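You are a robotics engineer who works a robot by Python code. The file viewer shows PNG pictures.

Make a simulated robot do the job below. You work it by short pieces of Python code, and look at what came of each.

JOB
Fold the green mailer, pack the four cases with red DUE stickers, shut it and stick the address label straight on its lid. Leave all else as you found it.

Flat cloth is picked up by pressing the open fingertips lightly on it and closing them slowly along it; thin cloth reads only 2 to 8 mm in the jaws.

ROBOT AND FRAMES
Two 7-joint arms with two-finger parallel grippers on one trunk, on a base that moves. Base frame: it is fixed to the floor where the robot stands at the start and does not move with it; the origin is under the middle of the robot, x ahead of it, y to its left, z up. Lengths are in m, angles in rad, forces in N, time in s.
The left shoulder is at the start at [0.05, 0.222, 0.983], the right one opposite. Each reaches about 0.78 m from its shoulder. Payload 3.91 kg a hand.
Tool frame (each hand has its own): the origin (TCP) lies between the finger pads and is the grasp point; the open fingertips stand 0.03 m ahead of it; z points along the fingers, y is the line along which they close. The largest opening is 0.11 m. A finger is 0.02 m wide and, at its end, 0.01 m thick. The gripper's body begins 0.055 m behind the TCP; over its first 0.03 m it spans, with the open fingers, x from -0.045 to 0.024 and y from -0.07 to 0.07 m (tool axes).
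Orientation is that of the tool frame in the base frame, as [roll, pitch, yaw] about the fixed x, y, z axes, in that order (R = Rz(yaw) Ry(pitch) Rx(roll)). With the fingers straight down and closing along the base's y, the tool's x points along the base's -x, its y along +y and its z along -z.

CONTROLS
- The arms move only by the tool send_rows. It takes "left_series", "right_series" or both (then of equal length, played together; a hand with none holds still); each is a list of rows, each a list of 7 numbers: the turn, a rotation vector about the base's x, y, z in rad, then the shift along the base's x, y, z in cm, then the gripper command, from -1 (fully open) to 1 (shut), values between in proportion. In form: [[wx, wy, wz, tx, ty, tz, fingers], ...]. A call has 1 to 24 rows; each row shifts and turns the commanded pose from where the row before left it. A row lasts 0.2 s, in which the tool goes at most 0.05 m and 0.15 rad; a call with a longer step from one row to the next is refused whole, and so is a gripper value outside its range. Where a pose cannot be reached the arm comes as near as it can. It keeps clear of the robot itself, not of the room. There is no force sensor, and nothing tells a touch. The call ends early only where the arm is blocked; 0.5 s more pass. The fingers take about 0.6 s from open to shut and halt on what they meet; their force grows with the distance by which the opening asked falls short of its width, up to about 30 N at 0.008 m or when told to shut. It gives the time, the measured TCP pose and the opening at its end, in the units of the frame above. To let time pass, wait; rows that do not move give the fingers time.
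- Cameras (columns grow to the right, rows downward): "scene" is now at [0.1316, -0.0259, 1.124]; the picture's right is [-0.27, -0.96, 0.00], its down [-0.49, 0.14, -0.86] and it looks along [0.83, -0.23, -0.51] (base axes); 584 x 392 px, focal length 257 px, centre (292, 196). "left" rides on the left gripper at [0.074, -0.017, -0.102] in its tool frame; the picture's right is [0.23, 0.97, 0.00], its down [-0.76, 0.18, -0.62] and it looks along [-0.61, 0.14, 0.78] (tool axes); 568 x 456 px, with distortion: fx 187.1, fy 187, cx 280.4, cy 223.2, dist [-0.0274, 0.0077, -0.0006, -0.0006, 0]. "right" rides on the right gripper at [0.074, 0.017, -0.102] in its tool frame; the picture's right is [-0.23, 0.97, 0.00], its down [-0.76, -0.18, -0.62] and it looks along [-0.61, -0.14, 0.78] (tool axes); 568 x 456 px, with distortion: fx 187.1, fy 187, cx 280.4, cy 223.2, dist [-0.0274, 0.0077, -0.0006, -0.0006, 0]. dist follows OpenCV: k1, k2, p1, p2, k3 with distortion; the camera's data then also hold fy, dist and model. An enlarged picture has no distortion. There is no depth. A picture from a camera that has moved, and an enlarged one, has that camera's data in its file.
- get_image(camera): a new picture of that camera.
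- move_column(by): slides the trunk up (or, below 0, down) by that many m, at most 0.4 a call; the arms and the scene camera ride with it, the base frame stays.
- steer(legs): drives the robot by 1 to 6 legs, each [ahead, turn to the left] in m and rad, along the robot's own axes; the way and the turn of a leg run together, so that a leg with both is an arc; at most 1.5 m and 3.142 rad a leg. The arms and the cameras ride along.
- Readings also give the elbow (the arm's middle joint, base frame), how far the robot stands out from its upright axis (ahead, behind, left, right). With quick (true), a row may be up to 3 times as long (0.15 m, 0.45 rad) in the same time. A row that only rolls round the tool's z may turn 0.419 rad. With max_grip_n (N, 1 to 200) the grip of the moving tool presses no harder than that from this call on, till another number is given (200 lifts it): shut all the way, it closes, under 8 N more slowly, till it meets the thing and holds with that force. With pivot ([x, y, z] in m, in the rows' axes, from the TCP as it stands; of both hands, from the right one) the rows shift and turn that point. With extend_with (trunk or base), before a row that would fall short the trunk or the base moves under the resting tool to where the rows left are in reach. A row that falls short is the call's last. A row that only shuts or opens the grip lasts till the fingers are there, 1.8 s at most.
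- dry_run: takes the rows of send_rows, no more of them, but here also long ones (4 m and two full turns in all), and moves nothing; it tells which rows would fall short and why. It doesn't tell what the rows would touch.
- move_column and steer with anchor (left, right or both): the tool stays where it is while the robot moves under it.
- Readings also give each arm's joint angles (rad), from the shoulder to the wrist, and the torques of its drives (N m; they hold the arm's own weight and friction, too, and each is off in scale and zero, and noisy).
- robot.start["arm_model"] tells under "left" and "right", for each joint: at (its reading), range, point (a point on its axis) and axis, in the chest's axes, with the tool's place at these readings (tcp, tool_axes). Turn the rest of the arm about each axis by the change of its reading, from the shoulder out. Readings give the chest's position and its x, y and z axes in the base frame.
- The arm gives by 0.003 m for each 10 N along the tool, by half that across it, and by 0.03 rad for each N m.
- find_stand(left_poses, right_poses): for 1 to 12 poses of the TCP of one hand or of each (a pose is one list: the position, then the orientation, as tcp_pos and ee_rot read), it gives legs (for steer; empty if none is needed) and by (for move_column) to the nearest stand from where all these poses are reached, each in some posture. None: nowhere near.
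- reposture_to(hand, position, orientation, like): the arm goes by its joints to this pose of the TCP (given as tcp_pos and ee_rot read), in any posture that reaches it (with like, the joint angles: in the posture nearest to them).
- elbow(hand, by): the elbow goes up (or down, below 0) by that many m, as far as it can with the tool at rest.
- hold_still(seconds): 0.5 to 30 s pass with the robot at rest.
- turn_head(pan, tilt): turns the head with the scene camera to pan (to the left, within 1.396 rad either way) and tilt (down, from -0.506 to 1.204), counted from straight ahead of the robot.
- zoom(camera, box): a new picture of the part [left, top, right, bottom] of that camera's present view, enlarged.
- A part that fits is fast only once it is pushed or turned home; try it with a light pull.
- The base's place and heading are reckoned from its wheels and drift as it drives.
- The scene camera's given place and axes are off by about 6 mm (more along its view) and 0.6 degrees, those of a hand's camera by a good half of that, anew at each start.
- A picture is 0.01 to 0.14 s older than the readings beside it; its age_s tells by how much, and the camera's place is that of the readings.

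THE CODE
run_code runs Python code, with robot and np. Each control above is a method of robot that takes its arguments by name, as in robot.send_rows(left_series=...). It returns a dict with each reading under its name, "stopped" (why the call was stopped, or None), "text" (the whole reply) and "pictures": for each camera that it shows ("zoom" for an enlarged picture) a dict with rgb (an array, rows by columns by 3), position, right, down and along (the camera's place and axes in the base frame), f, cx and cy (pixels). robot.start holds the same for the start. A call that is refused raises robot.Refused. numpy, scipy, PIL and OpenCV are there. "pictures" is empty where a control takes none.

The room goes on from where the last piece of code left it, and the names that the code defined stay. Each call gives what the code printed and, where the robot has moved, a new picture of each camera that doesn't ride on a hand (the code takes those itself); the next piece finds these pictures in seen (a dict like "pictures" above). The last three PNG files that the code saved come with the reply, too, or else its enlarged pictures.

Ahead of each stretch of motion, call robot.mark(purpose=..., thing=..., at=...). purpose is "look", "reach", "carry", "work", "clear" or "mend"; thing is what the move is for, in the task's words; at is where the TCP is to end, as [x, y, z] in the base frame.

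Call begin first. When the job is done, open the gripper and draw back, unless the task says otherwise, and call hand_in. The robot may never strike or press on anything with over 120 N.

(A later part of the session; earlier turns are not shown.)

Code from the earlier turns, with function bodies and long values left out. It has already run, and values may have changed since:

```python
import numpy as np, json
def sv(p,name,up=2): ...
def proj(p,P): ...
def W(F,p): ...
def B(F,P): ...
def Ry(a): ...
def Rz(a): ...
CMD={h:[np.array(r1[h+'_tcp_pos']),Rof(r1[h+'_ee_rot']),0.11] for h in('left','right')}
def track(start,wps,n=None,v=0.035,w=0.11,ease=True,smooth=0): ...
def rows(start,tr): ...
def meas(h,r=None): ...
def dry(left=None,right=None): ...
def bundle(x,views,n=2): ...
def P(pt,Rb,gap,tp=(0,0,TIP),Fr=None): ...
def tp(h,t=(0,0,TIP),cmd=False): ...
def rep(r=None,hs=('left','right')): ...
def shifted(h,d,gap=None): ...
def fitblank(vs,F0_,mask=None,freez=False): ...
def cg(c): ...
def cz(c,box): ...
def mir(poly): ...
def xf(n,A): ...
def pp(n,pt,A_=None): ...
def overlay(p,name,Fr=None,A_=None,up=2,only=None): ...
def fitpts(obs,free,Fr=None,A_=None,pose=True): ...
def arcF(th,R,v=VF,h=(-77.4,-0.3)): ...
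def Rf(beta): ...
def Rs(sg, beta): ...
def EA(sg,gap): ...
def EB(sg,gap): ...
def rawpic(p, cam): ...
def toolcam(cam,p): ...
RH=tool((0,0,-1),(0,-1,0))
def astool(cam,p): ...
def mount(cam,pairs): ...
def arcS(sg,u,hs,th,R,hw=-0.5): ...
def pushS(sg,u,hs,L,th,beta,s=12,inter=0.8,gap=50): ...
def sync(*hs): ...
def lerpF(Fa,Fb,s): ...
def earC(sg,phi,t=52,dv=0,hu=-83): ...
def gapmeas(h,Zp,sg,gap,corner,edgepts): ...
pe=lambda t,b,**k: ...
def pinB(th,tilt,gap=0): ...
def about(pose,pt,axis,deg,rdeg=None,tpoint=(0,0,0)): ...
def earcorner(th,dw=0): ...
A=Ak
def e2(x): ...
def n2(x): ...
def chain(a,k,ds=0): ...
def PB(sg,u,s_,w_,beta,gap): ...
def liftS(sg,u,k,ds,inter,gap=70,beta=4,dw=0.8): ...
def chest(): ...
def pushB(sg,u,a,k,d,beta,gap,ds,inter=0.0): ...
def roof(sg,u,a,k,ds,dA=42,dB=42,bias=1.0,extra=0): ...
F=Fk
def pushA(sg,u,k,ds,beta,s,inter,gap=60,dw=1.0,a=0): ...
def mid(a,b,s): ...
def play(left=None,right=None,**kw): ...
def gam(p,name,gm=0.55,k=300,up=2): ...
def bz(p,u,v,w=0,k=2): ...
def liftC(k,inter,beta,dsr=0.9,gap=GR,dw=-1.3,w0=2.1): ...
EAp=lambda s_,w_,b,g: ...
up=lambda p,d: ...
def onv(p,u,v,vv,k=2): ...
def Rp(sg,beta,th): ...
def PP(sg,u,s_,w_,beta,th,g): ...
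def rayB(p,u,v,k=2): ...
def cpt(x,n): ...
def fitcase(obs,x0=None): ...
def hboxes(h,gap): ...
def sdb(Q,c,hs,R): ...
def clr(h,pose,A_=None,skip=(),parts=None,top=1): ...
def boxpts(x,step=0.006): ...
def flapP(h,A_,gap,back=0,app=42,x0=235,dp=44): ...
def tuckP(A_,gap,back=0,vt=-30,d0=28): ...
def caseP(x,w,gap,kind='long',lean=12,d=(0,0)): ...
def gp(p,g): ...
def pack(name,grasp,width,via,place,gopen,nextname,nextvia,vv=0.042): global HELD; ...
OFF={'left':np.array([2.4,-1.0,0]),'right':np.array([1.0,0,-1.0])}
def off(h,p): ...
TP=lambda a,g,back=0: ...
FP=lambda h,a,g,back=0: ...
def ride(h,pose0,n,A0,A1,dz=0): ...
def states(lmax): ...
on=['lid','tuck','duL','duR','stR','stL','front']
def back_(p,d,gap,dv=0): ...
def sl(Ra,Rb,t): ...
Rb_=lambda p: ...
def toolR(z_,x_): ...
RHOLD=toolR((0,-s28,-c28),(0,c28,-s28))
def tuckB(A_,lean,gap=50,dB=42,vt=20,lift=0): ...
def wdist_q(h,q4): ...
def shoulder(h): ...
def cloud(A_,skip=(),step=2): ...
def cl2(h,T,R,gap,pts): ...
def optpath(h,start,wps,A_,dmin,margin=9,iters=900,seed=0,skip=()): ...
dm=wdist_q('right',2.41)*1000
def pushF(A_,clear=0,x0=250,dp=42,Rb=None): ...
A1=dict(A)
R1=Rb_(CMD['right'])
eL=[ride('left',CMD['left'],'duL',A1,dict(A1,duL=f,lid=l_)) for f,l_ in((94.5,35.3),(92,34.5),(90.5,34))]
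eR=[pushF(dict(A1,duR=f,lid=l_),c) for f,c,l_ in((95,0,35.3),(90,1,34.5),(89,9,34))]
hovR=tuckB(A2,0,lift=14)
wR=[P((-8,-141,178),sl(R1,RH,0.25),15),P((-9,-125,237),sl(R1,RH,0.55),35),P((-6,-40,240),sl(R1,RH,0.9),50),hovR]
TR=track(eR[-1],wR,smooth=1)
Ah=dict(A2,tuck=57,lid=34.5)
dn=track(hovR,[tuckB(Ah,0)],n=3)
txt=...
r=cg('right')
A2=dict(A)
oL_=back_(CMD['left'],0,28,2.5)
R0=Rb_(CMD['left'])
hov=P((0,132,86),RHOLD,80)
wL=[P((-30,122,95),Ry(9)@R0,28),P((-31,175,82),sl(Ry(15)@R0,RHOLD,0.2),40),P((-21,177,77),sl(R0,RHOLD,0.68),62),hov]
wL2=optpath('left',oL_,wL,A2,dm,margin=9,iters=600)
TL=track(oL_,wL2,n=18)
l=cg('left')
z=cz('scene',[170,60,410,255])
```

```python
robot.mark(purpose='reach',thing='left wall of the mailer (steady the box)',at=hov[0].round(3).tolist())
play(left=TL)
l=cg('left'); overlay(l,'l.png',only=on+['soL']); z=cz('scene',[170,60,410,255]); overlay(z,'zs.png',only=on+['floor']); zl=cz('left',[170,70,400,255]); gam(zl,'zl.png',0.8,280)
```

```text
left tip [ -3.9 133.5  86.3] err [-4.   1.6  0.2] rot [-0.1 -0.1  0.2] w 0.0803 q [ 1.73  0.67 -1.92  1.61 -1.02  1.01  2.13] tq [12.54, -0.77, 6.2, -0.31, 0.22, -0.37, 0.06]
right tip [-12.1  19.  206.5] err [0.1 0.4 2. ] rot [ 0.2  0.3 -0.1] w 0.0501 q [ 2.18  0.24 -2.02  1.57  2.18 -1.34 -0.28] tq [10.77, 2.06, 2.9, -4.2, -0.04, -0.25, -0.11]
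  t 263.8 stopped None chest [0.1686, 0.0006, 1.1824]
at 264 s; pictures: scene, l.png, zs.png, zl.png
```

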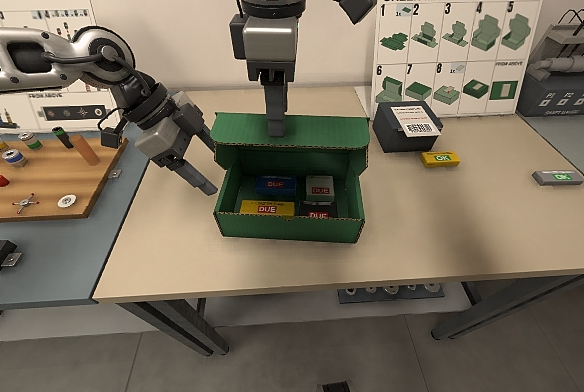

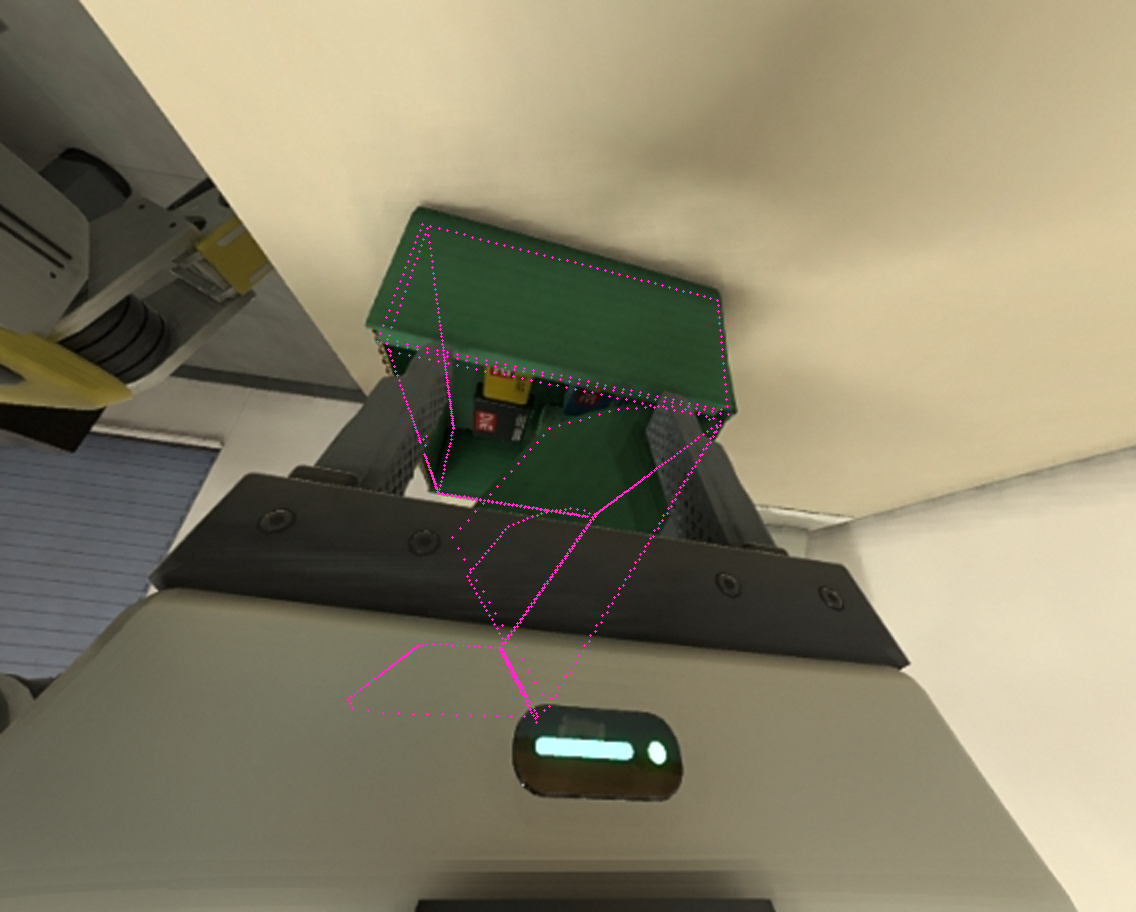

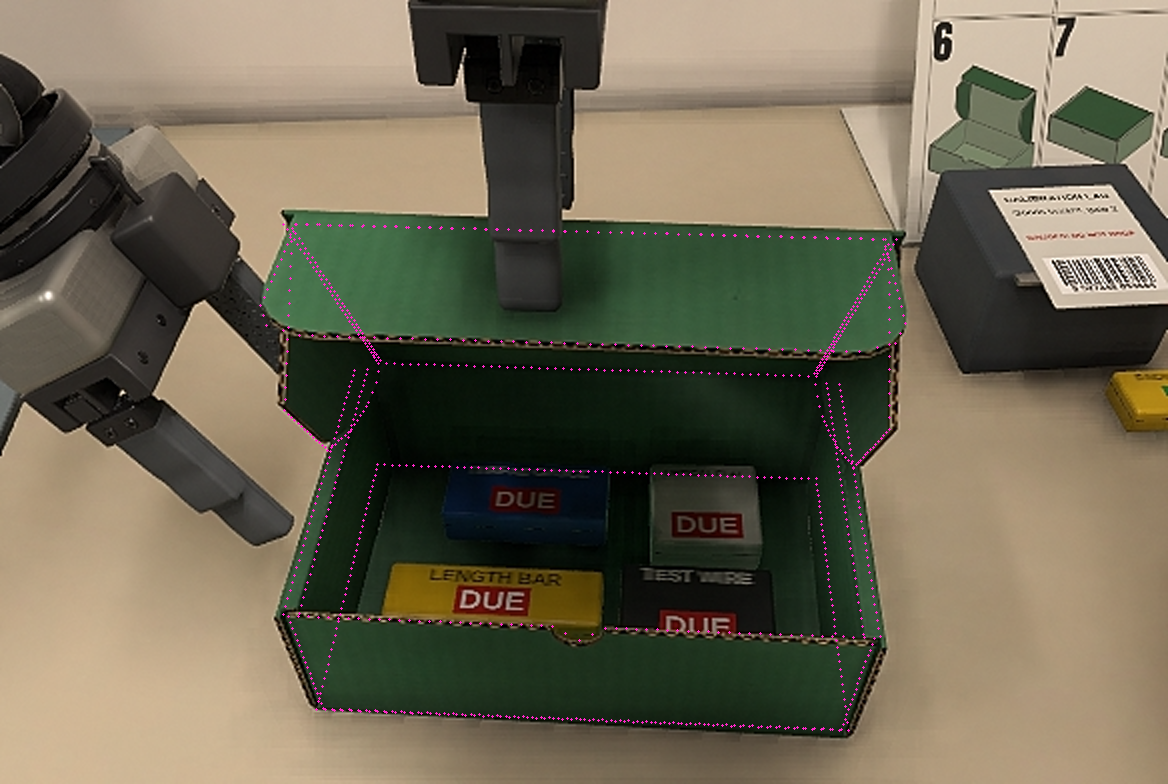

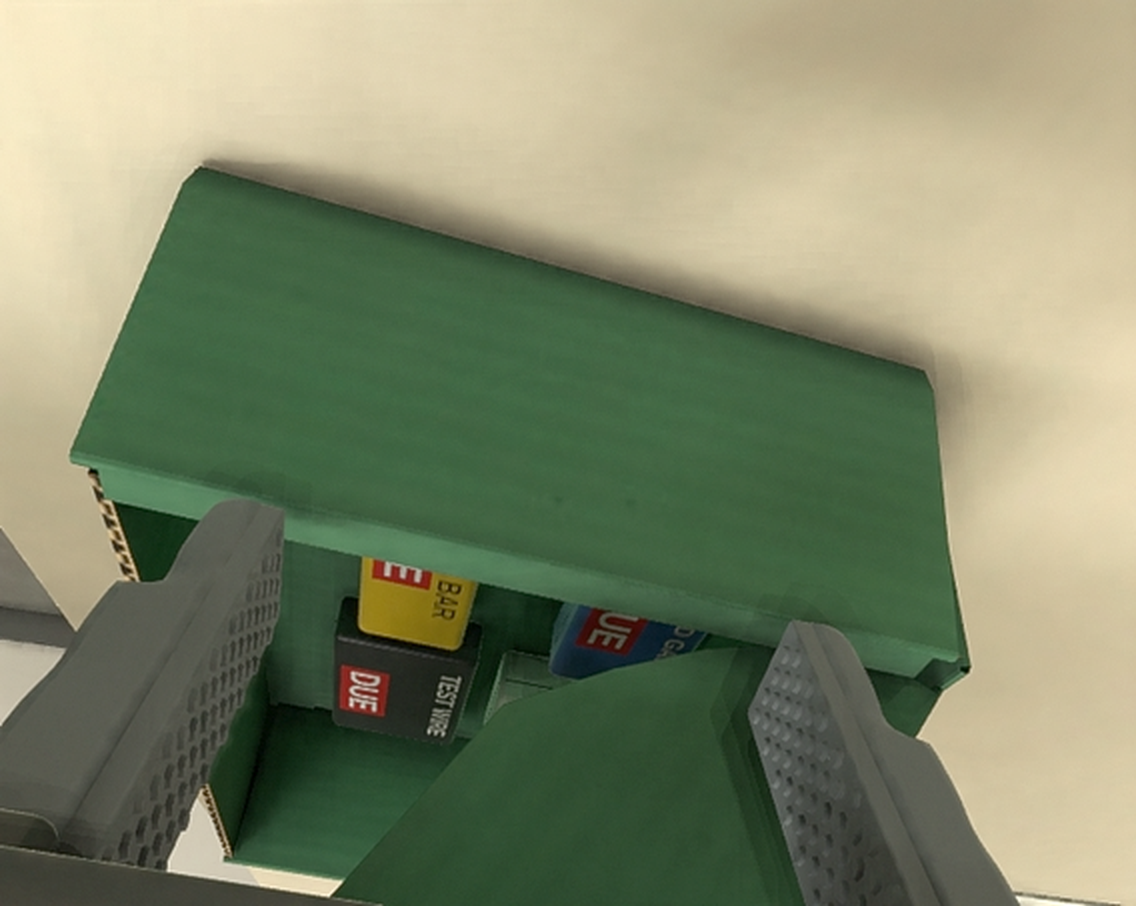

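```python
oL=[(zl,'floor',(-80.5,123.2,-2.3),(200,167)),(zl,'floor',(80.5,123.2,-2.3),(925,371)),(zl,'soL',(-80.5,196.1,-2.2),(72,458)),(zl,'soL',(80.5,196.1,-2.2),(956,655))]
Fl,_=fitpts(oL,[])
for q in [(72,458),(956,655)]: print(bz(zl,*q,72.6))
for q in [(200,167),(925,371)]: print(bz(zl,*q,-2.4))
T,R=meas('left')
for t_ in [(-10,-40,26),(10,-40,26),(-10,40,26),(10,40,26)]: print(t_,(B(F,T+R@np.array(t_)/1000)*1000).round(1),(proj(z,T+R@np.array(t_)/1000)*2).round(0),(proj(zl,T+R@np.array(t_)/1000)*2).round(0))
oS=[(z,'soL',(-80.5,122.6,-1.3),(315,707)),(z,'soR',(-80.5,-122.6,-1.3),(850,735)),(z,'soL',(-80.5,196.1,-1.3),(279,617)),(z,'soR',(-80.5,-196.1,-1.3),(883,649)),(z,'lid',(304,111.4,-2),(284,212)),(z,'lid',(304,-111.4,-2),(904,234)),(z,'tuck',(371,90,-1.3),(295,333)),(z,'tuck',(371,-90,-1.3),(860,355))]
Fs,As=fitpts(oS,['lid','tuck'])
print(tp('right',(0,25,26)),pp('tuck',(346,20,-2.6),As),B(F,W(Fs,pp('tuck',(346,20,-2.6),As)/1000))*1000)
```

```text
pose [-4.5  5.3 -1.1] {} res [-7. -1.  4.  2.  1.  2.  1.  4.]
[-82.4 131.3  72.6]
[ 77.1 128.8  72.6]
[-81.3 130.1  -2.4]
[ 77.2 127.   -2.4]
(-10, -40, 26) [-43.9 124.6  90.9] [286. 523.] [291. 622.]
(10, -40, 26) [-43.9 142.2  81.5] [250. 537.] [298. 512.]
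(-10, 40, 26) [ 36.1 124.8  91.1] [325. 394.] [744. 711.]
(10, 40, 26) [ 36.1 142.5  81.6] [292. 408.] [787. 616.]
pose [-0.1 -0.6 -0.9] {'lid': np.float64(34.1), 'tuck': np.float64(59.2)} res [ 1.  3. -3.  3. -0.  0. -1. -1.  4.  2. -5.  1.  5. -1. -1. -1.]
[-37.1  19.  206.6] [-34.2865  20.     204.6592] [-34.0918  19.9735 204.6592]
at 264 s; pictures: none, as the robot has not moved
```

```python
from scipy.optimize import brentq
holdP=P((2,130.3,66),Rz(-0.9)@RHOLD,80)
F.update(Fs); A.update(lid=34.1,tuck=59,duL=87,duR=87); OFF['right']=np.array([0,-1.5,-0.5])
def tipA(p): return B(F,p[0]+p[1]@np.array([0,-p[2]/2,0.026]))*1000-OFF['right']
def lidloc(q,A_): R,t=xf('lid',A_); return R.T@(q-t)
def roofT(A_,c):
    f=lambda le: -lidloc(tipA(tuckB(A_,le,dB=45)),A_)[2]-2.6-c
    le=0 if f(0)<0 else brentq(f,0,60); return tuckB(A_,le,dB=45),le
sq=[(35,61.5,5),(38,66,5),(42,73,4),(46.5,80,3),(51,87,2.5),(55,94,2),(58.5,100,2),(61.5,104,1.5),(64.5,106,1.5),(67.5,106,1),(70,105.5,1),(72,105,0.5)]
ST=[dict(A,lid=l_,tuck=t_) for l_,t_,c in sq]; o1=[roofT(a,q[2]) for a,q in zip(ST,sq)]; t1=[p for p,_ in o1]
dA=lidloc(tipA(t1[-1]),ST[-1])[0]; print('leans',[round(le) for _,le in o1],'A at flat x',dA)
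def lidA(A_,lean,gap,x=dA,vt=20,inter=0): return off('right',P(pp('lid',(x,vt,-2.6+inter),A_),Ry(-lean)@RH,gap,(0,-gap/2,26)))
sq2=[(73.5,25,53,100),(75,18,60,92),(77,13,72,90),(81,11,78,89),(86,11,78,86),(91,11,78,84),(94.5,11,78,82),(96.5,11,78,81)]
ST2=[dict(A,lid=l_,tuck=t_) for l_,_,_,t_ in sq2]; t2=[lidA(a,q[1],q[2]) for a,q in zip(ST2,sq2)]
for p,a in zip(t1+t2,ST+ST2): print(a['lid'],a['tuck'],pp('tuck',(371,0,-1.3),a).round(0)[[0,2]],clr('right',p,a,top=3))
dry(left=[holdP],right=t1+t2)
```

```text
leans [0, 0, 0, 0, 0, 0, 0, 0, 0, 0, 0, 0] A at flat x 247.3338356196216
35 61.5 [-61. 199.] [(-0.5, 'f+', 'tuck'), (2.5, 'f-', 'lid'), (3.7, 'f-', 'tuck')]
38 66 [-67. 186.] [(-0.5, 'f+', 'tuck'), (-0.0, 'f-', 'lid'), (4.2, 'f-', 'tuck')]
42 73 [-72. 167.] [(-3.1, 'f-', 'lid'), (-0.4, 'f+', 'tuck'), (6.2, 'f-', 'tuck')]
46.5 80 [-75. 147.] [(-5.1, 'f-', 'lid'), (-0.4, 'f+', 'tuck'), (10.1, 'F-', 'lid')]
51 87 [-75. 128.] [(-4.7, 'f-', 'lid'), (-0.3, 'f+', 'tuck'), (8.1, 'F-', 'lid')]
55 94 [-73. 112.] [(-5.3, 'f-', 'lid'), (-0.2, 'f+', 'tuck'), (6.5, 'F-', 'lid')]
58.5 100 [-69.  99.] [(-6.2, 'f-', 'lid'), (-0.1, 'f+', 'tuck'), (5.5, 'F-', 'lid')]
61.5 104 [-66.  89.] [(-5.8, 'f-', 'lid'), (-0.1, 'f+', 'tuck'), (4.6, 'F-', 'lid')]
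64.5 106 [-64.  81.] [(-4.4, 'f-', 'lid'), (-0.0, 'f+', 'tuck'), (3.6, 'F-', 'lid')]
67.5 106 [-64.  73.] [(-4.9, 'f-', 'lid'), (-0.0, 'f+', 'tuck'), (2.1, 'F-', 'lid')]
70 105.5 [-65.  67.] [(-5.5, 'f-', 'lid'), (-0.0, 'f+', 'tuck'), (1.0, 'F-', 'lid')]
72 105 [-65.  62.] [(-3.8, 'f-', 'lid'), (-0.7, 'F-', 'lid'), (-0.0, 'f+', 'tuck')]
73.5 100 [-71.  59.] [(-6.3, 'f+', 'tuck'), (-0.4, 'f-', 'lid'), (2.4, 'F+', 'tuck')]
75 92 [-79.  57.] [(-5.2, 'f+', 'tuck'), (-0.3, 'f-', 'lid'), (7.4, 'F+', 'tuck')]
77 90 [-81.  52.] [(-0.3, 'f-', 'lid'), (4.2, 'f+', 'tuck'), (10.4, 'f+', 'front')]
81 89 [-80.  40.] [(-0.3, 'f-', 'lid'), (8.5, 'f+', 'front'), (12.6, 'f+', 'tuck')]
86 86 [-81.  27.] [(-0.4, 'f-', 'lid'), (7.0, 'f+', 'front'), (13.9, 'f+', 'tuck')]
91 84 [-78.  13.] [(-0.4, 'f-', 'lid'), (7.8, 'f+', 'front'), (15.6, 'f+', 'tuck')]
94.5 82 [-77.   3.] [(-0.4, 'f-', 'lid'), (7.9, 'f+', 'front'), (16.6, 'f+', 'tuck')]
96.5 81 [-76.  -2.] [(-0.4, 'f-', 'lid'), (8.0, 'f+', 'front'), (15.9, 'F+', 'front')]
every row is in reach
at 264 s; pictures: scene
```

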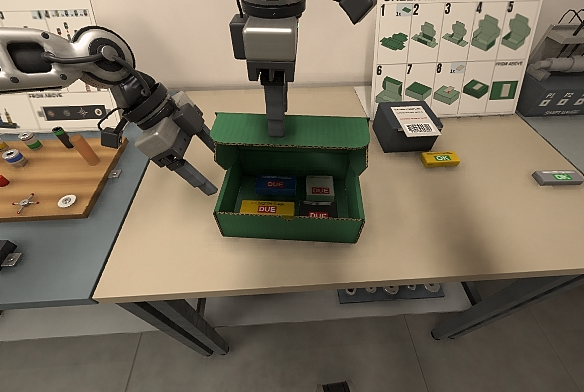

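```python
def roofT(A_,c):
    f=lambda le: -lidloc(tipA(tuckB(A_,le,dB=45)),A_)[2]-2.6-c
    le=0 if f(0)>0 else brentq(f,0,60); return tuckB(A_,le,dB=45),le
sq=[(35,61.5,3),(38,66,3),(42,73,3),(46.5,80,3),(51,87,2.5),(55,94,2),(58.5,100,2),(61.5,104,1.5),(64.5,106,1.5),(67.5,106,1),(70,105.5,1),(72,105,0.5)]
ST=[dict(A,lid=l_,tuck=t_) for l_,t_,c in sq]; o1=[roofT(a,q[2]) for a,q in zip(ST,sq)]; t1=[p for p,_ in o1]
dA=lidloc(tipA(t1[-1]),ST[-1])[0]; print('leans',[round(le) for _,le in o1],'A at flat x',dA)
def lidA(A_,lean,gap,vt=20,inter=0): return off('right',P(pp('lid',(dA,vt,-2.6+inter),A_),Ry(-lean)@RH,gap,(0,-gap/2,26)))
sq2=[(73,35,51,101),(74,28,54,95),(75.5,21,62,95),(78,15,72,94),(82,12,77,92),(87,12,77,88),(91.5,12,77,84),(94.5,12,77,82),(96,12,77,81)]
ST2=[dict(A,lid=l_,tuck=t_) for l_,_,_,t_ in sq2]; t2=[lidA(a,q[1],q[2]) for a,q in zip(ST2,sq2)]
for p,a in zip(t1+t2,ST+ST2): print(a['lid'],a['tuck'],pp('tuck',(371,0,-1.3),a).round(0)[[0,2]],clr('right',p,a,top=3))
dry(left=[holdP],right=t1+t2)
```

```text
Traceback (most recent call last):
  File "code154", line 5, in <module>
    ST=[dict(A,lid=l_,tuck=t_) for l_,t_,c in sq]; o1=[roofT(a,q[2]) for a,q in zip(ST,sq)]; t1=[p for p,_ in o1]
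                                                       ~~~~~^^^^^^^^
  File "code154", line 3, in roofT
    le=0 if f(0)>0 else brentq(f,0,60); return tuckB(A_,le,dB=45),le
                        ~~~~~~^^^^^^^^
ValueError: f(a) and f(b) must have different signs
at 264 s; pictures: none, as the robot has not moved
```

```python
def roofT(A_,c):
    f=lambda le: -lidloc(tipA(tuckB(A_,le,dB=45)),A_)[2]-2.6-c
    les=np.arange(0,50,0.25); v=np.array([f(x) for x in les]); le=les[np.argmax(v>0)] if (v>0).any() else les[np.argmax(v)]
    return tuckB(A_,le,dB=45),le,v.max()
ST=[dict(A,lid=l_,tuck=t_) for l_,t_,c in sq]; o1=[roofT(a,q[2]) for a,q in zip(ST,sq)]; t1=[o[0] for o in o1]
dA=lidloc(tipA(t1[-1]),ST[-1])[0]; print('leans',[(round(o[1]),round(o[2],1)) for o in o1],'A at flat x',dA)
for p,a in zip(t1,ST): print(a['lid'],a['tuck'],lidloc(tipA(p),a).round(1),clr('right',p,a,top=3))
```

```text
leans [(1, np.float64(6.7)), (8, np.float64(5.1)), (18, np.float64(3.0)), (28, np.float64(1.5)), (34, np.float64(1.2)), (36, np.float64(1.6)), (38, np.float64(1.9)), (38, np.float64(2.6)), (39, np.float64(2.6)), (41, np.float64(2.5)), (44, np.float64(1.9)), (44, np.float64(1.7))] A at flat x 273.5377597324682
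35 61.5 [301.7  20.   -5.6] [(-0.5, 'f+', 'tuck'), (2.8, 'f-', 'lid'), (3.7, 'f-', 'tuck')]
38 66 [301.8  20.   -5.7] [(-0.5, 'f+', 'tuck'), (2.8, 'f-', 'lid'), (3.6, 'f-', 'tuck')]
42 73 [301.6  20.   -5.6] [(-0.4, 'f+', 'tuck'), (2.7, 'f-', 'lid'), (3.5, 'f-', 'tuck')]
46.5 80 [301.1  20.   -5.6] [(-0.4, 'f+', 'tuck'), (2.8, 'f-', 'lid'), (3.5, 'f-', 'tuck')]
51 87 [296.9  20.   -5.1] [(-0.3, 'f+', 'tuck'), (2.2, 'f-', 'lid'), (3.8, 'f-', 'tuck')]
55 94 [289.7  20.   -4.6] [(-0.2, 'f+', 'tuck'), (2.1, 'f-', 'lid'), (5.3, 'f-', 'tuck')]
58.5 100 [283.5  20.   -4.6] [(-0.1, 'f+', 'tuck'), (2.0, 'f-', 'lid'), (7.5, 'f-', 'tuck')]
61.5 104 [277.3  20.   -4.2] [(-0.1, 'f+', 'tuck'), (1.2, 'f-', 'lid'), (10.4, 'f-', 'tuck')]
64.5 106 [274.8  20.   -4.1] [(-0.0, 'f+', 'tuck'), (1.7, 'f-', 'lid'), (11.3, 'F-', 'lid')]
67.5 106 [273.6  20.   -3.7] [(0.0, 'f+', 'tuck'), (1.2, 'f-', 'lid'), (11.7, 'F-', 'lid')]
70 105.5 [274.2  20.   -3.6] [(0.0, 'f+', 'tuck'), (1.5, 'f-', 'lid'), (11.5, 'F-', 'lid')]
72 105 [273.5  20.   -3.1] [(0.0, 'f+', 'tuck'), (0.8, 'f-', 'lid'), (7.5, 'f+', 'front')]
at 264 s; pictures: none, as the robot has not moved
```

```python
def roofT(A_,c,g):
    f=lambda le: -lidloc(tipA(tuckB(A_,le,gap=g,dB=45)),A_)[2]-2.6-c
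    les=np.arange(0,50,0.25); v=np.array([f(x) for x in les]); le=les[np.argmax(v>0)] if (v>0).any() else les[np.argmax(v)]
    return tuckB(A_,le,gap=g,dB=45),le,v.max()
gs=[54,58,62]+[62]*9
o1=[roofT(a,q[2],g) for a,q,g in zip(ST,sq,gs)]; t1=[o[0] for o in o1]
dA=lidloc(tipA(t1[-1]),ST[-1])[0]; print('leans',[(round(o[1]),round(o[2],1)) for o in o1],'A at flat x',dA)
def lidA(A_,lean,gap,vt=20,inter=0): return off('right',P(pp('lid',(dA,vt,-2.6+inter),A_),Ry(-lean)@RH,gap,(0,-gap/2,26)))
sq2=[(73,22,62,102),(74,16,66,96),(76,11,75,95),(79,9,85,94),(83,9,89,92),(87.5,9,89,88),(91.5,9,89,84),(94.5,9,89,82),(96,9,89,81)]
ST2=[dict(A,lid=l_,tuck=t_) for l_,_,_,t_ in sq2]; t2=[lidA(a,q[1],q[2]) for a,q in zip(ST2,sq2)]
for p,a in zip(t1+t2,ST+ST2): print(a['lid'],a['tuck'],pp('tuck',(371,0,-1.3),a).round(0)[[0,2]],clr('right',p,a,top=3))
dry(left=[holdP],right=t1+t2)
```

```text
leans [(0, np.float64(10.7)), (0, np.float64(13.1)), (0, np.float64(15.0)), (4, np.float64(13.5)), (9, np.float64(13.2)), (12, np.float64(13.6)), (15, np.float64(13.8)), (17, np.float64(14.5)), (19, np.float64(14.4)), (22, np.float64(14.2)), (24, np.float64(13.4)), (26, np.float64(13.1))] A at flat x 251.98827205309217
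35 61.5 [-61. 199.] [(-0.5, 'f+', 'tuck'), (5.9, 'f-', 'lid'), (7.7, 'f-', 'tuck')]
38 66 [-67. 186.] [(-0.5, 'f+', 'tuck'), (5.9, 'f-', 'lid'), (12.2, 'f-', 'tuck')]
42 73 [-72. 167.] [(-0.4, 'f+', 'tuck'), (4.8, 'f-', 'lid'), (18.2, 'f-', 'tuck')]
46.5 80 [-75. 147.] [(-0.4, 'f+', 'tuck'), (3.4, 'f-', 'lid'), (20.1, 'F-', 'lid')]
51 87 [-75. 128.] [(-0.3, 'f+', 'tuck'), (3.0, 'f-', 'lid'), (19.5, 'F-', 'lid')]
55 94 [-73. 112.] [(-0.2, 'f+', 'tuck'), (2.1, 'f-', 'lid'), (19.2, 'F-', 'lid')]
58.5 100 [-69.  99.] [(-0.1, 'f+', 'tuck'), (1.9, 'f-', 'lid'), (18.1, 'F+', 'tuck')]
61.5 104 [-66.  89.] [(-0.1, 'f+', 'tuck'), (1.8, 'f-', 'lid'), (16.2, 'F+', 'tuck')]
64.5 106 [-64.  81.] [(-0.0, 'f+', 'tuck'), (1.1, 'f-', 'lid'), (15.1, 'F+', 'tuck')]
67.5 106 [-64.  73.] [(0.0, 'f+', 'tuck'), (0.6, 'f-', 'lid'), (14.8, 'F+', 'tuck')]
70 105.5 [-65.  67.] [(0.0, 'f+', 'tuck'), (0.6, 'f-', 'lid'), (13.1, 'f+', 'front')]
72 105 [-65.  62.] [(0.0, 'f+', 'tuck'), (0.2, 'f-', 'lid'), (8.1, 'f+', 'front')]
73 102 [-69.  59.] [(-0.5, 'f-', 'lid'), (1.2, 'f+', 'tuck'), (8.7, 'f+', 'front')]
74 96 [-75.  58.] [(-0.5, 'f-', 'lid'), (4.4, 'f+', 'tuck'), (13.2, 'f+', 'front')]
76 95 [-76.  53.] [(-0.5, 'f-', 'lid'), (15.1, 'f+', 'tuck'), (16.9, 'f+', 'front')]
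79 94 [-76.  45.] [(-0.5, 'f-', 'lid'), (20.7, 'f+', 'front'), (25.1, 'F-', 'lid')]
83 92 [-76.  34.] [(-0.5, 'f-', 'lid'), (22.6, 'f+', 'front'), (25.8, 'F-', 'lid')]
87.5 88 [-77.  22.] [(-0.5, 'f-', 'lid'), (23.2, 'f+', 'front'), (26.6, 'F-', 'lid')]
91.5 84 [-78.  11.] [(-0.5, 'f-', 'lid'), (23.8, 'f+', 'front'), (27.0, 'F-', 'lid')]
94.5 82 [-77.   3.] [(-0.5, 'f-', 'lid'), (23.9, 'f+', 'front'), (27.2, 'F-', 'lid')]
96 81 [-76.  -1.] [(-0.5, 'f-', 'lid'), (23.9, 'f+', 'front'), (27.3, 'F-', 'lid')]
every row is in reach
at 264 s; pictures: scene
```

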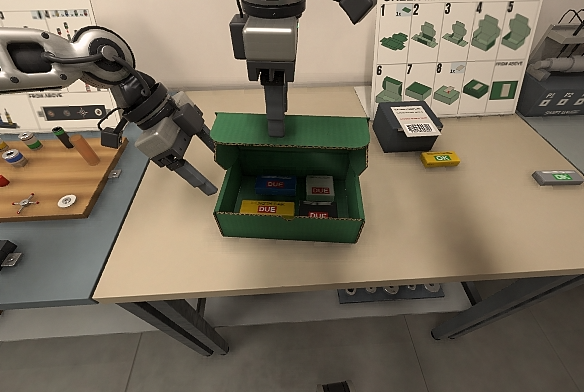

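```python
robot.mark(purpose='reach',thing='left wall of the mailer (steady the box)',at=holdP[0].round(3).tolist())
play(left=track(CMD['left'],[holdP],n=3),quiet=True)
robot.mark(purpose='work',thing='tuck flap and lid (tuck in behind the front wall)',at=t1[-1][0].round(3).tolist())
play(right=t1[:9]); A.update(ST[8],duL=89,duR=89)
r=cg('right'); l=cg('left'); overlay(r,'r.png',only=on+['soR']); overlay(l,'l.png',only=on+['soL']); z=cz('scene',[190,110,390,255]); overlay(z,'zs.png',only=on+['floor'])
```

```text
left tip [ -1.9 132.4  70.1] err [-2.   1.6  4. ] rot [-0.4 -0.1  0.2] w 0.0801 q [ 1.69  0.65 -1.93  1.58 -1.03  1.    2.1 ] tq [11.04, -0.81, 4.19, -0.05, -0.12, -0.25, -0.03]
right tip [-32.4  19.9 114. ] err [-1.2  1.4  1.7] rot [0.1 0.4 0.2] w 0.0627 q [ 2.24  0.11 -2.22  1.95  1.72 -0.95  0.27] tq [9.37, 2.81, 1.83, -4.92, -0.61, -0.38, -0.12]
  t 267.1 stopped None chest [0.1673, 0.0012, 1.1804]
at 267 s; pictures: scene, r.png, l.png, zs.png
```

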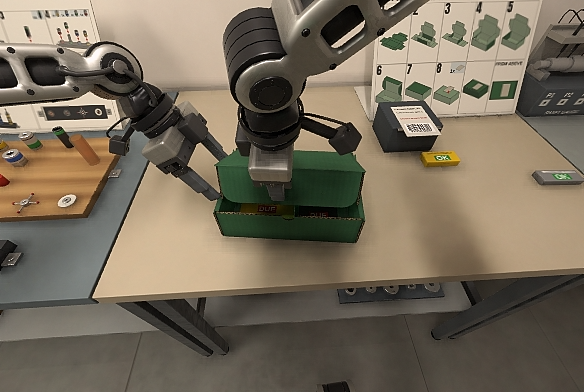

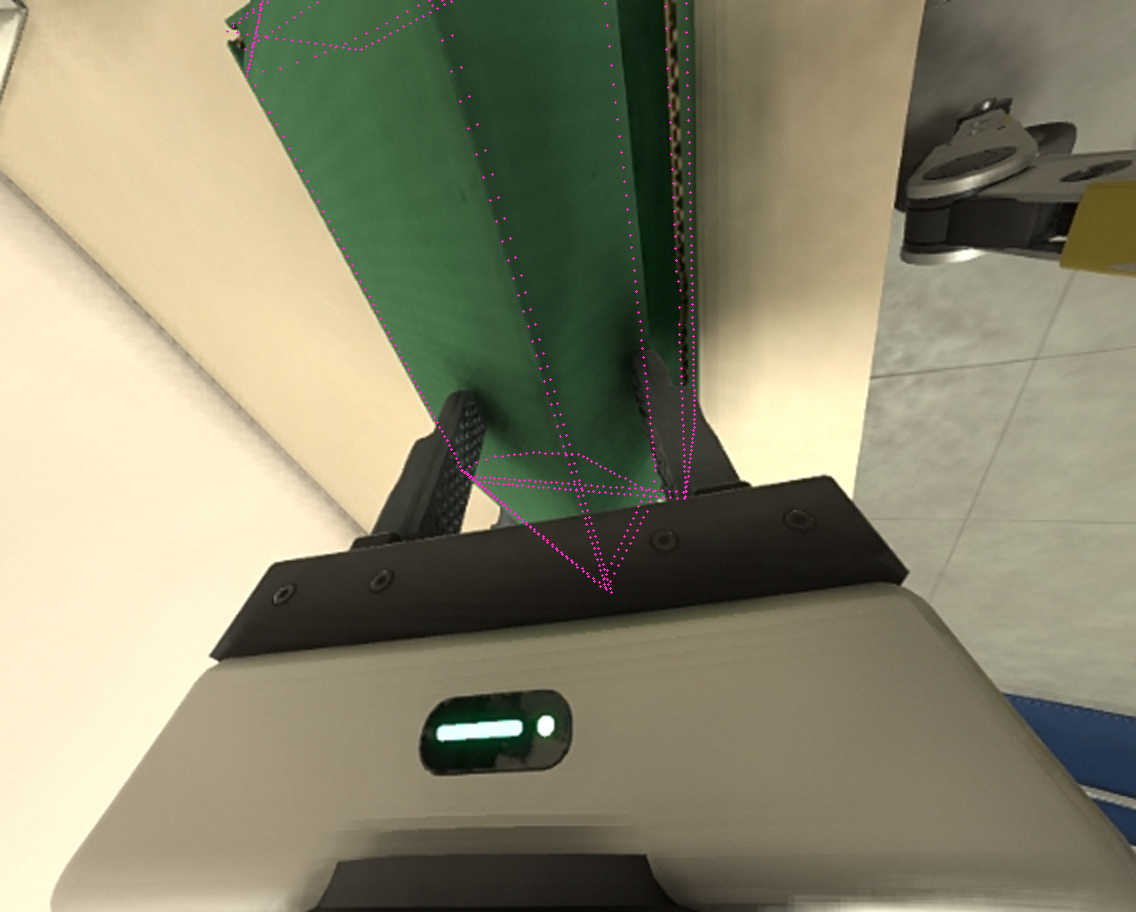

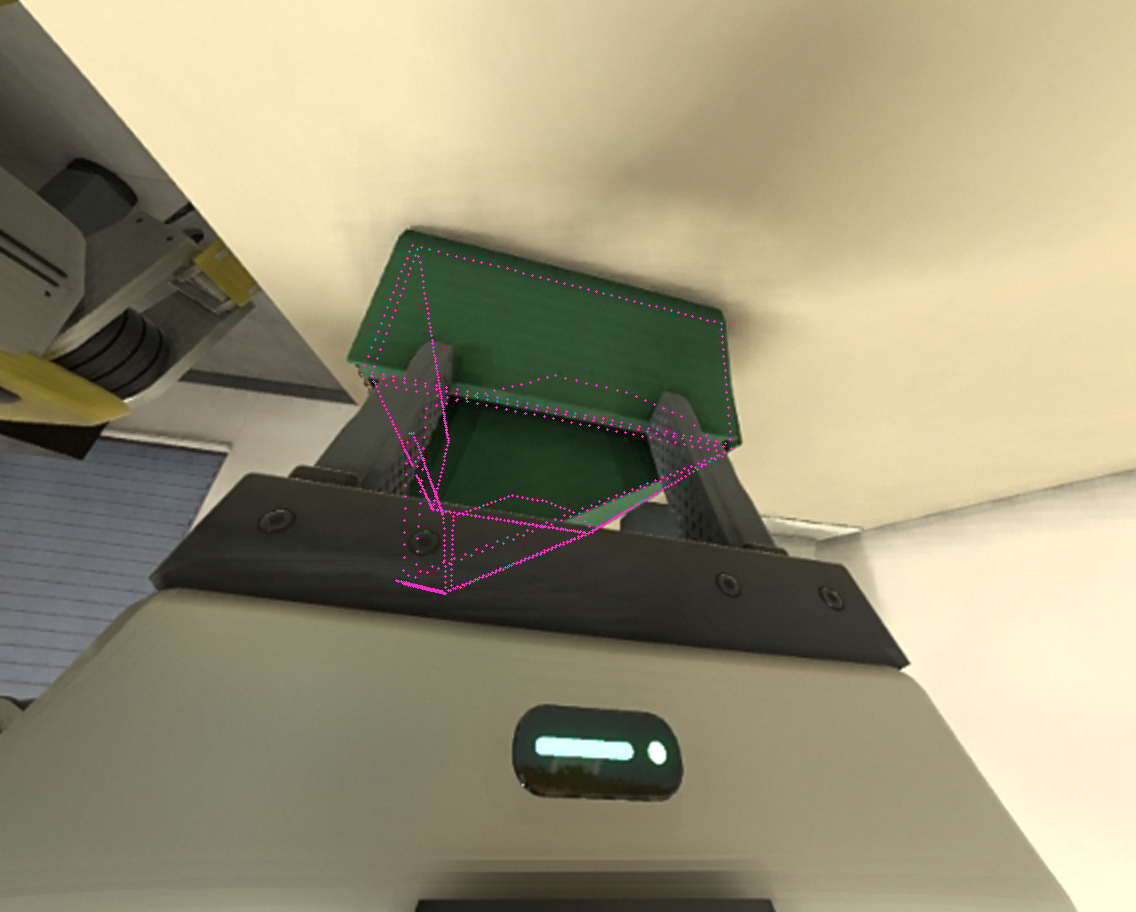

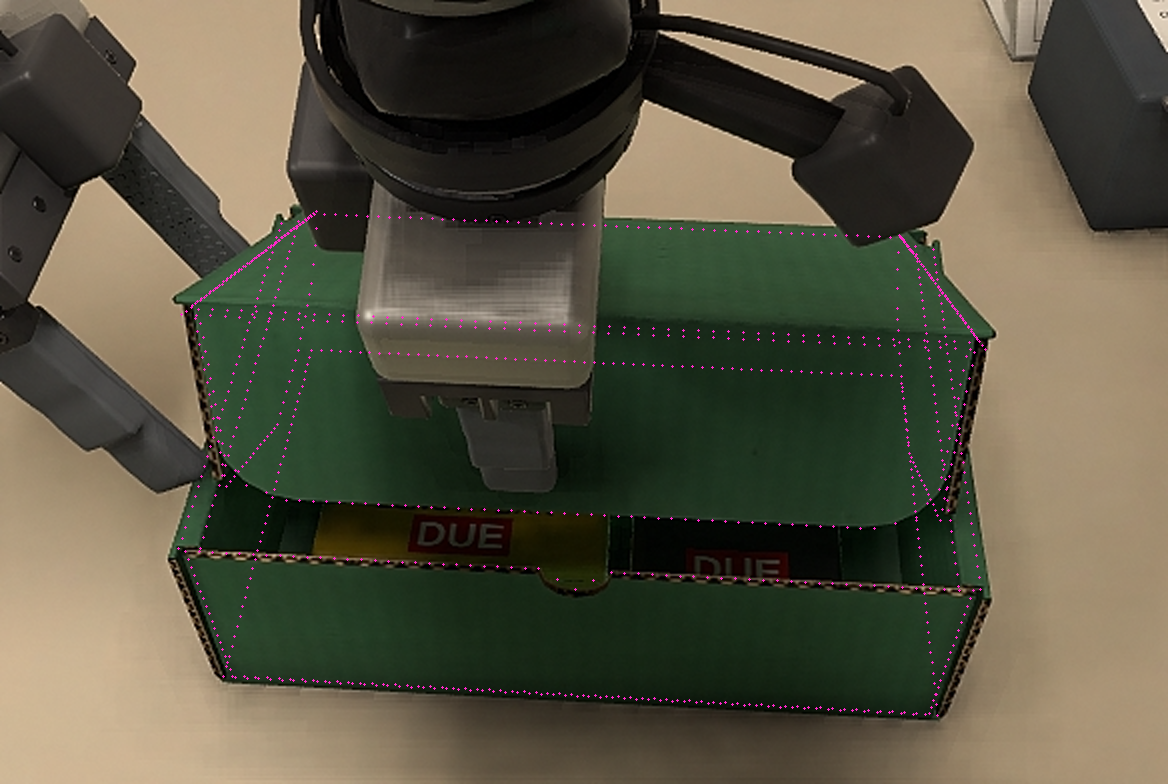

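```python
print(len(t1),len(t2))
for h in ('left','right'):
    print(h, np.round(tp(h),1) if True else '')
for s in ST: print(s)
for s in ST2: print(s)
import inspect
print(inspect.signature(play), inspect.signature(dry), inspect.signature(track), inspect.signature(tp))
for p in t1[8:]+t2:
    tip=p[0]+p[1]@np.array([0,0,0.026])
    print(np.round(B(F,tip)*1000,1), round(p[2]*1000,1))
```

```text
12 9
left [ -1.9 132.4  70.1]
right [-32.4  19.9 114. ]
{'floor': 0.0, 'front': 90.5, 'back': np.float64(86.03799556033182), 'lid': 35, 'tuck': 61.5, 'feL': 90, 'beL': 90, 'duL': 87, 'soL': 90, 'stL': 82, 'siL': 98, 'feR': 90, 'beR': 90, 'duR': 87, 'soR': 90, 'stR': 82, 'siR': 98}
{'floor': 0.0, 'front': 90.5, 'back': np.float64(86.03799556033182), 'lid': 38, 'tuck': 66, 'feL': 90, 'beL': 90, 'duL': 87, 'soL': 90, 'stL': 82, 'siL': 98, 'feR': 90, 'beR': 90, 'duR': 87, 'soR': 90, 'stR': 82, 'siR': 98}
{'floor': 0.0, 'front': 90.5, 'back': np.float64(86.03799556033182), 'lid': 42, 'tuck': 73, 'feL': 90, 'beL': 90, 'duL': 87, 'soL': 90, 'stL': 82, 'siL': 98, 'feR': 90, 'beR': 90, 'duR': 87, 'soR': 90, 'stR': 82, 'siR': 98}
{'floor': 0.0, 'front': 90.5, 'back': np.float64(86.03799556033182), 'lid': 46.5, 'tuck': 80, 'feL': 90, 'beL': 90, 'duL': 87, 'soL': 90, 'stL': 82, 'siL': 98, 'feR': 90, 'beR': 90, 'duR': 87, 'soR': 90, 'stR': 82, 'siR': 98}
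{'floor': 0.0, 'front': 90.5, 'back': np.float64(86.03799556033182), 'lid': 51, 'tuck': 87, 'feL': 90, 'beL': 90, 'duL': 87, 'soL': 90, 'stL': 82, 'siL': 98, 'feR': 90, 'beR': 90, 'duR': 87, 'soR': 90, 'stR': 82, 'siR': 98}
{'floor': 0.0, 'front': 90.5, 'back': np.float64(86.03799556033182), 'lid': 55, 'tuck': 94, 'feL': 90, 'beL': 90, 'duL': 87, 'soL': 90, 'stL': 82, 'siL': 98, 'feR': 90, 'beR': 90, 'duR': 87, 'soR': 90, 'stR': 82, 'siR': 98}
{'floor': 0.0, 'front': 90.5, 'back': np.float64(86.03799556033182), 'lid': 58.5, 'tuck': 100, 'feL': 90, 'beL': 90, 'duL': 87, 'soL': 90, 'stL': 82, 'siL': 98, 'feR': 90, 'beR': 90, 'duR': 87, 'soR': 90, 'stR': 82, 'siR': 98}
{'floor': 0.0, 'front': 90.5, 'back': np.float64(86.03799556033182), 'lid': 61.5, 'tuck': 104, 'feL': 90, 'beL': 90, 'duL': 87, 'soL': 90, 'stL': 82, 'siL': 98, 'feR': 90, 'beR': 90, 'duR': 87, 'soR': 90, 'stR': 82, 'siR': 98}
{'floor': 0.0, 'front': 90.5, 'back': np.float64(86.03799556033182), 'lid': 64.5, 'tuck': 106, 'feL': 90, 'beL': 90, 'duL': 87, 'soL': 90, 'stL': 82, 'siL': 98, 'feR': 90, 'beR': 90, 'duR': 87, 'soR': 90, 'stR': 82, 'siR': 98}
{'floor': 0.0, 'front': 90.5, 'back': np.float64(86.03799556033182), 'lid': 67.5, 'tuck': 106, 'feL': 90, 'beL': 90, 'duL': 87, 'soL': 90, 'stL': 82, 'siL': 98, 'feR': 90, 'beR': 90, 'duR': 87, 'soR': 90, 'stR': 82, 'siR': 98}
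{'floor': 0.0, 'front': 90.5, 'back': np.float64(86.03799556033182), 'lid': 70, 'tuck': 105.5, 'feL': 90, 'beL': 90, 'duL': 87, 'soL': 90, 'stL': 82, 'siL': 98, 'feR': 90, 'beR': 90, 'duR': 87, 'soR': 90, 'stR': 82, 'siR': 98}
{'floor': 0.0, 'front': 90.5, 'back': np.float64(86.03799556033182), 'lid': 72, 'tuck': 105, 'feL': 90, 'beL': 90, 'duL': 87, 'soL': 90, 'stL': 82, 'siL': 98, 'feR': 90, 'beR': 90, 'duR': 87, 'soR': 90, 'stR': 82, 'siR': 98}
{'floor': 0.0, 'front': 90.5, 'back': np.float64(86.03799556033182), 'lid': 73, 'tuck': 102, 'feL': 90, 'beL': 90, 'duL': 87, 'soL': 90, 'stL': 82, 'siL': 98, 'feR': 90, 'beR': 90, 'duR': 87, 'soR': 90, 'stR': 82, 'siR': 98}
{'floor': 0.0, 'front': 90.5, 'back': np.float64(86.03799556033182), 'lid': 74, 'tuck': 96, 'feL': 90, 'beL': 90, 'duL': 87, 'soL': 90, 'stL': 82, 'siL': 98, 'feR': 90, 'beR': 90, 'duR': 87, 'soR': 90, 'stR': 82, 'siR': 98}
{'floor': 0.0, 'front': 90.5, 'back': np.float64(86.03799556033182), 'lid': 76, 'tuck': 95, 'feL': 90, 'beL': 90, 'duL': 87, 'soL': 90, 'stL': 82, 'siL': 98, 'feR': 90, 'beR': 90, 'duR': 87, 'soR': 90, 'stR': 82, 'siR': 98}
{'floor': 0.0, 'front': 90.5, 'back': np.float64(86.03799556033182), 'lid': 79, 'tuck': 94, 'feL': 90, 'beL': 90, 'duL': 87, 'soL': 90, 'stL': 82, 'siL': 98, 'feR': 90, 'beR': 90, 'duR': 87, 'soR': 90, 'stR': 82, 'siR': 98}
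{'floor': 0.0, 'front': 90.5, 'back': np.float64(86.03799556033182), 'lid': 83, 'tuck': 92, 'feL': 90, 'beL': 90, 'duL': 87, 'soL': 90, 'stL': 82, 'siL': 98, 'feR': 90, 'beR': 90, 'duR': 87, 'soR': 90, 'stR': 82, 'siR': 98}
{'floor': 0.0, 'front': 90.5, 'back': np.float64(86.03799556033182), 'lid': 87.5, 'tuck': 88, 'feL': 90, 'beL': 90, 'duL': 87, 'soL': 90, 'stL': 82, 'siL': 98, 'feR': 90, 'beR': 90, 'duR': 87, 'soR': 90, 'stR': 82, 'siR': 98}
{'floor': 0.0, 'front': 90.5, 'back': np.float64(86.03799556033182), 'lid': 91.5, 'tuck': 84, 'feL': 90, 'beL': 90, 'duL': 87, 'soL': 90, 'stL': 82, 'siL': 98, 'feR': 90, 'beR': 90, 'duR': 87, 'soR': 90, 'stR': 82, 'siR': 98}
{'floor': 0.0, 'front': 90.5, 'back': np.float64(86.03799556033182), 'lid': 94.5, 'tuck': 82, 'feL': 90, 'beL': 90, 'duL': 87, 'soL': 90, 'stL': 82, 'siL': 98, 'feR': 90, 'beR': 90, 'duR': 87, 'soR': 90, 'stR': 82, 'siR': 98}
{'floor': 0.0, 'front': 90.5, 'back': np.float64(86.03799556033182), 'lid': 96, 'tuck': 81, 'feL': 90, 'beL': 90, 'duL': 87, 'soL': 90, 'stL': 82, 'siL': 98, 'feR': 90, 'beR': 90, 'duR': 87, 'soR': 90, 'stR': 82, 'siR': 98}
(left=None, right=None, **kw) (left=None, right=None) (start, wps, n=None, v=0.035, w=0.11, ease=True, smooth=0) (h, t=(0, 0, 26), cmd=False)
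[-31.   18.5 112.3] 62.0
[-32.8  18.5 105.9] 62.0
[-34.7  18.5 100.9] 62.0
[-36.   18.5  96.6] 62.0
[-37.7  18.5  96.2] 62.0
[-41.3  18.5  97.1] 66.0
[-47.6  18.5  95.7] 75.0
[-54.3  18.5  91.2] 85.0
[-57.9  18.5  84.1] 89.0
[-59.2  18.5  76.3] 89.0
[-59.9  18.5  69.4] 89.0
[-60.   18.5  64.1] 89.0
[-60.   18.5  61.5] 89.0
at 267 s; pictures: none, as the robot has not moved
```

```python
robot.mark(purpose='work',thing='mailer lid: tuck flap into the box',at=[float(x) for x in t2[-1][0]])
play(right=t1[9:]+t2[:2])
rep()
pS=cg('scene'); pL=cg('left'); pR=cg('right')
z=cz('scene',[190,90,430,290]); sv(z,'a.png',1)
sv(pL,'b.png',2); sv(pR,'c.png',2)
```

```text
left tip [ -1.9 132.3  70.1] err [-2.   1.6  4. ] rot [-0.4 -0.1  0.2] w 0.0801 q [ 1.69  0.65 -1.92  1.58 -1.03  1.    2.1 ] tq [11.02, -0.64, 4.4, -0.09, -0.24, -0.45, 0.04]
right tip [-41.2  19.4  99.5] err [-0.2  0.8  2.3] rot [ 0.4 -0.8 -0.1] w 0.0662 q [ 2.17  0.13 -2.2   1.95  1.69 -0.97  0.29] tq [7.79, 2.2, 2.18, -1.3, 0.31, -0.05, -0.13]
  t 268.3 stopped None chest [0.1677, 0.0009, 1.1803]
 left tip [ -1.9 132.3  70.1] err [-2.   1.6  4. ] rot [-0.4 -0.1  0.2] w 0.0801 q [ 1.69  0.65 -1.92  1.58 -1.03  1.    2.1 ] tq [11.02, -0.64, 4.4, -0.09, -0.24, -0.45, 0.04]
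right tip [-41.2  19.4  99.5] err [-0.2  0.8  2.3] rot [ 0.4 -0.8 -0.1] w 0.0662 q [ 2.17  0.13 -2.2   1.95  1.69 -0.97  0.29] tq [7.79, 2.2, 2.18, -1.3, 0.31, -0.05, -0.13]
  t 268.3 stopped None chest [0.1677, 0.0009, 1.1803]
at 268 s; pictures: scene, a.png, b.png, c.png
```

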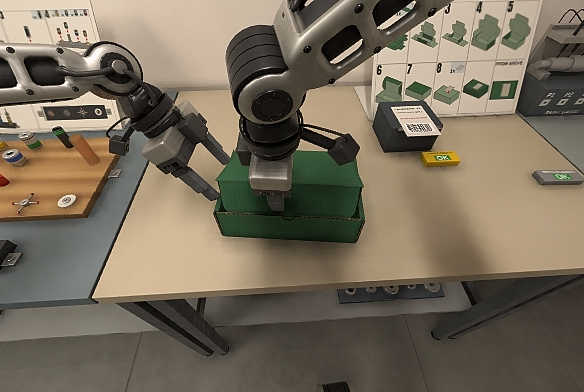

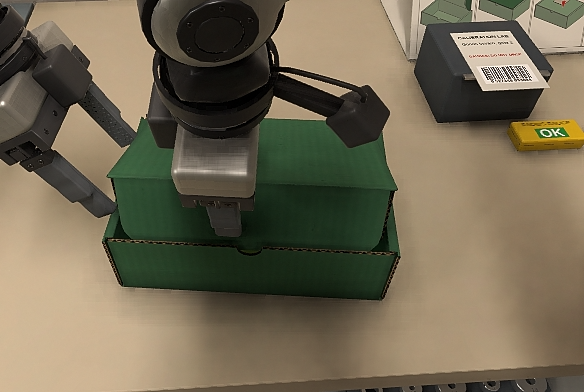

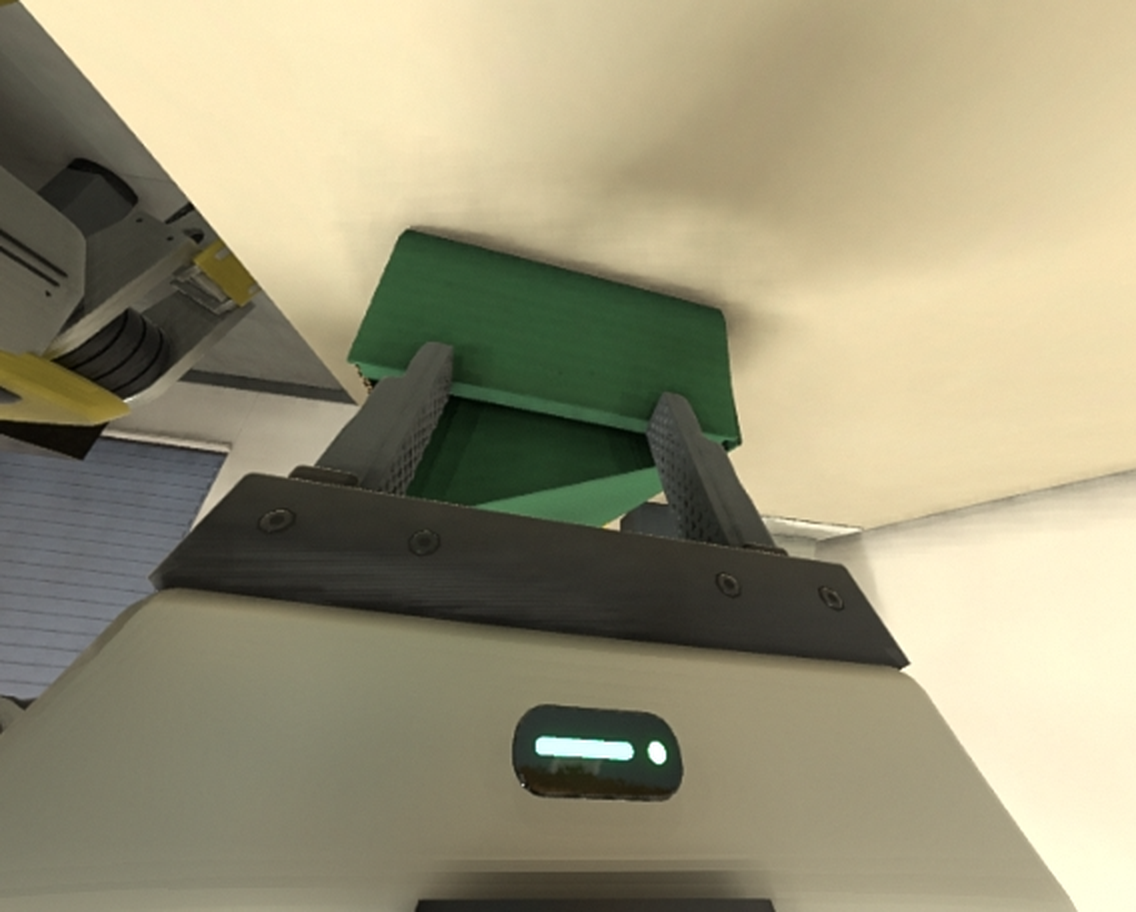

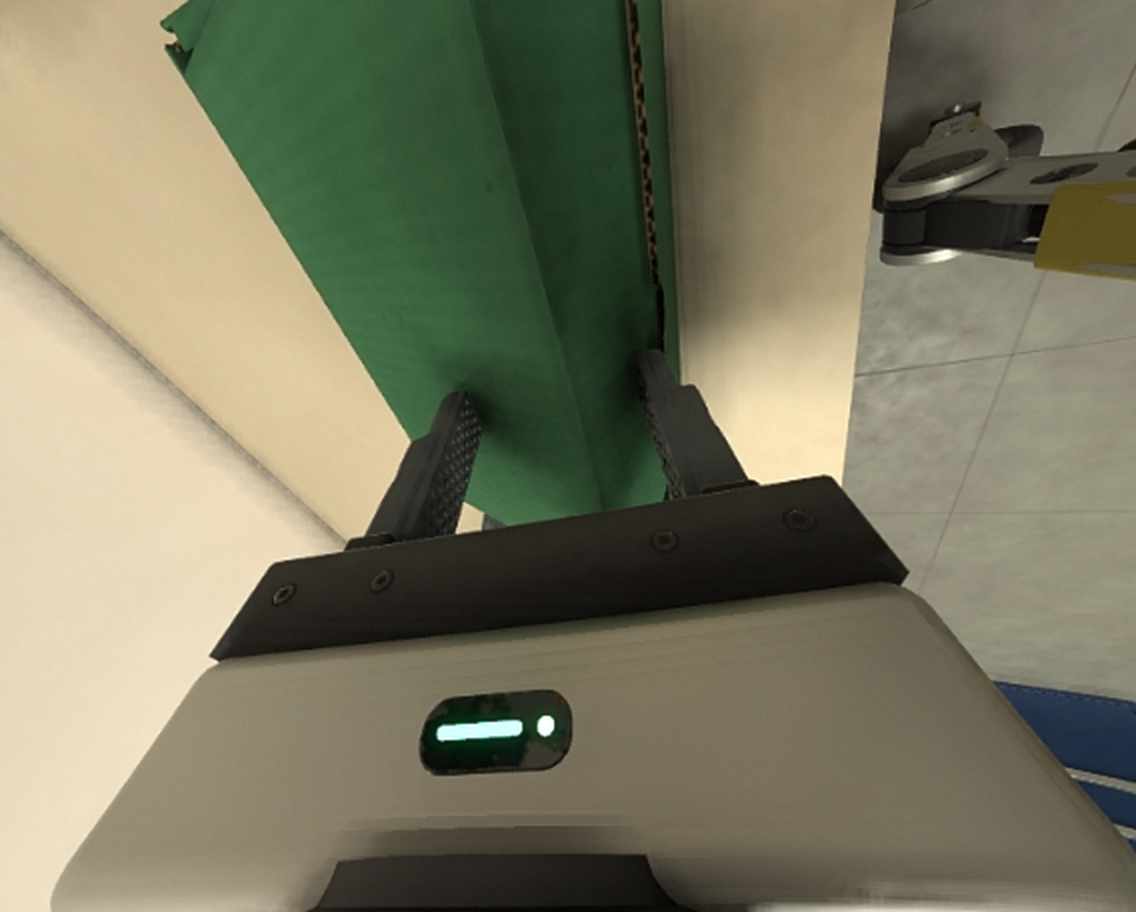

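```python
play(right=t2[2:])
pL=cg('left'); pR=cg('right')
z=cz('scene',[190,110,400,260]); sv(z,'a.png',2)
sv(pL,'b.png',2); sv(pR,'c.png',2)
```

```text
left tip [ -1.8 132.3  70.1] err [-2.   1.6  4. ] rot [-0.5 -0.1  0.4] w 0.0801 q [ 1.69  0.65 -1.93  1.58 -1.03  1.    2.1 ] tq [10.66, -1.44, 4.15, -0.39, -0.14, -0.24, -0.07]
right tip [-60.6  19.4  64.3] err [-0.8  0.8  2.7] rot [ 0.3 -0.5 -0.3] w 0.0891 q [ 2.07  0.12 -2.22  1.92  1.74 -0.94  0.24] tq [8.57, 2.24, 2.52, -2.08, 0.34, -0.18, -0.18]
  t 270.2 stopped None chest [0.1676, 0.0011, 1.1809]
at 270 s; pictures: scene, a.png, b.png, c.png
```

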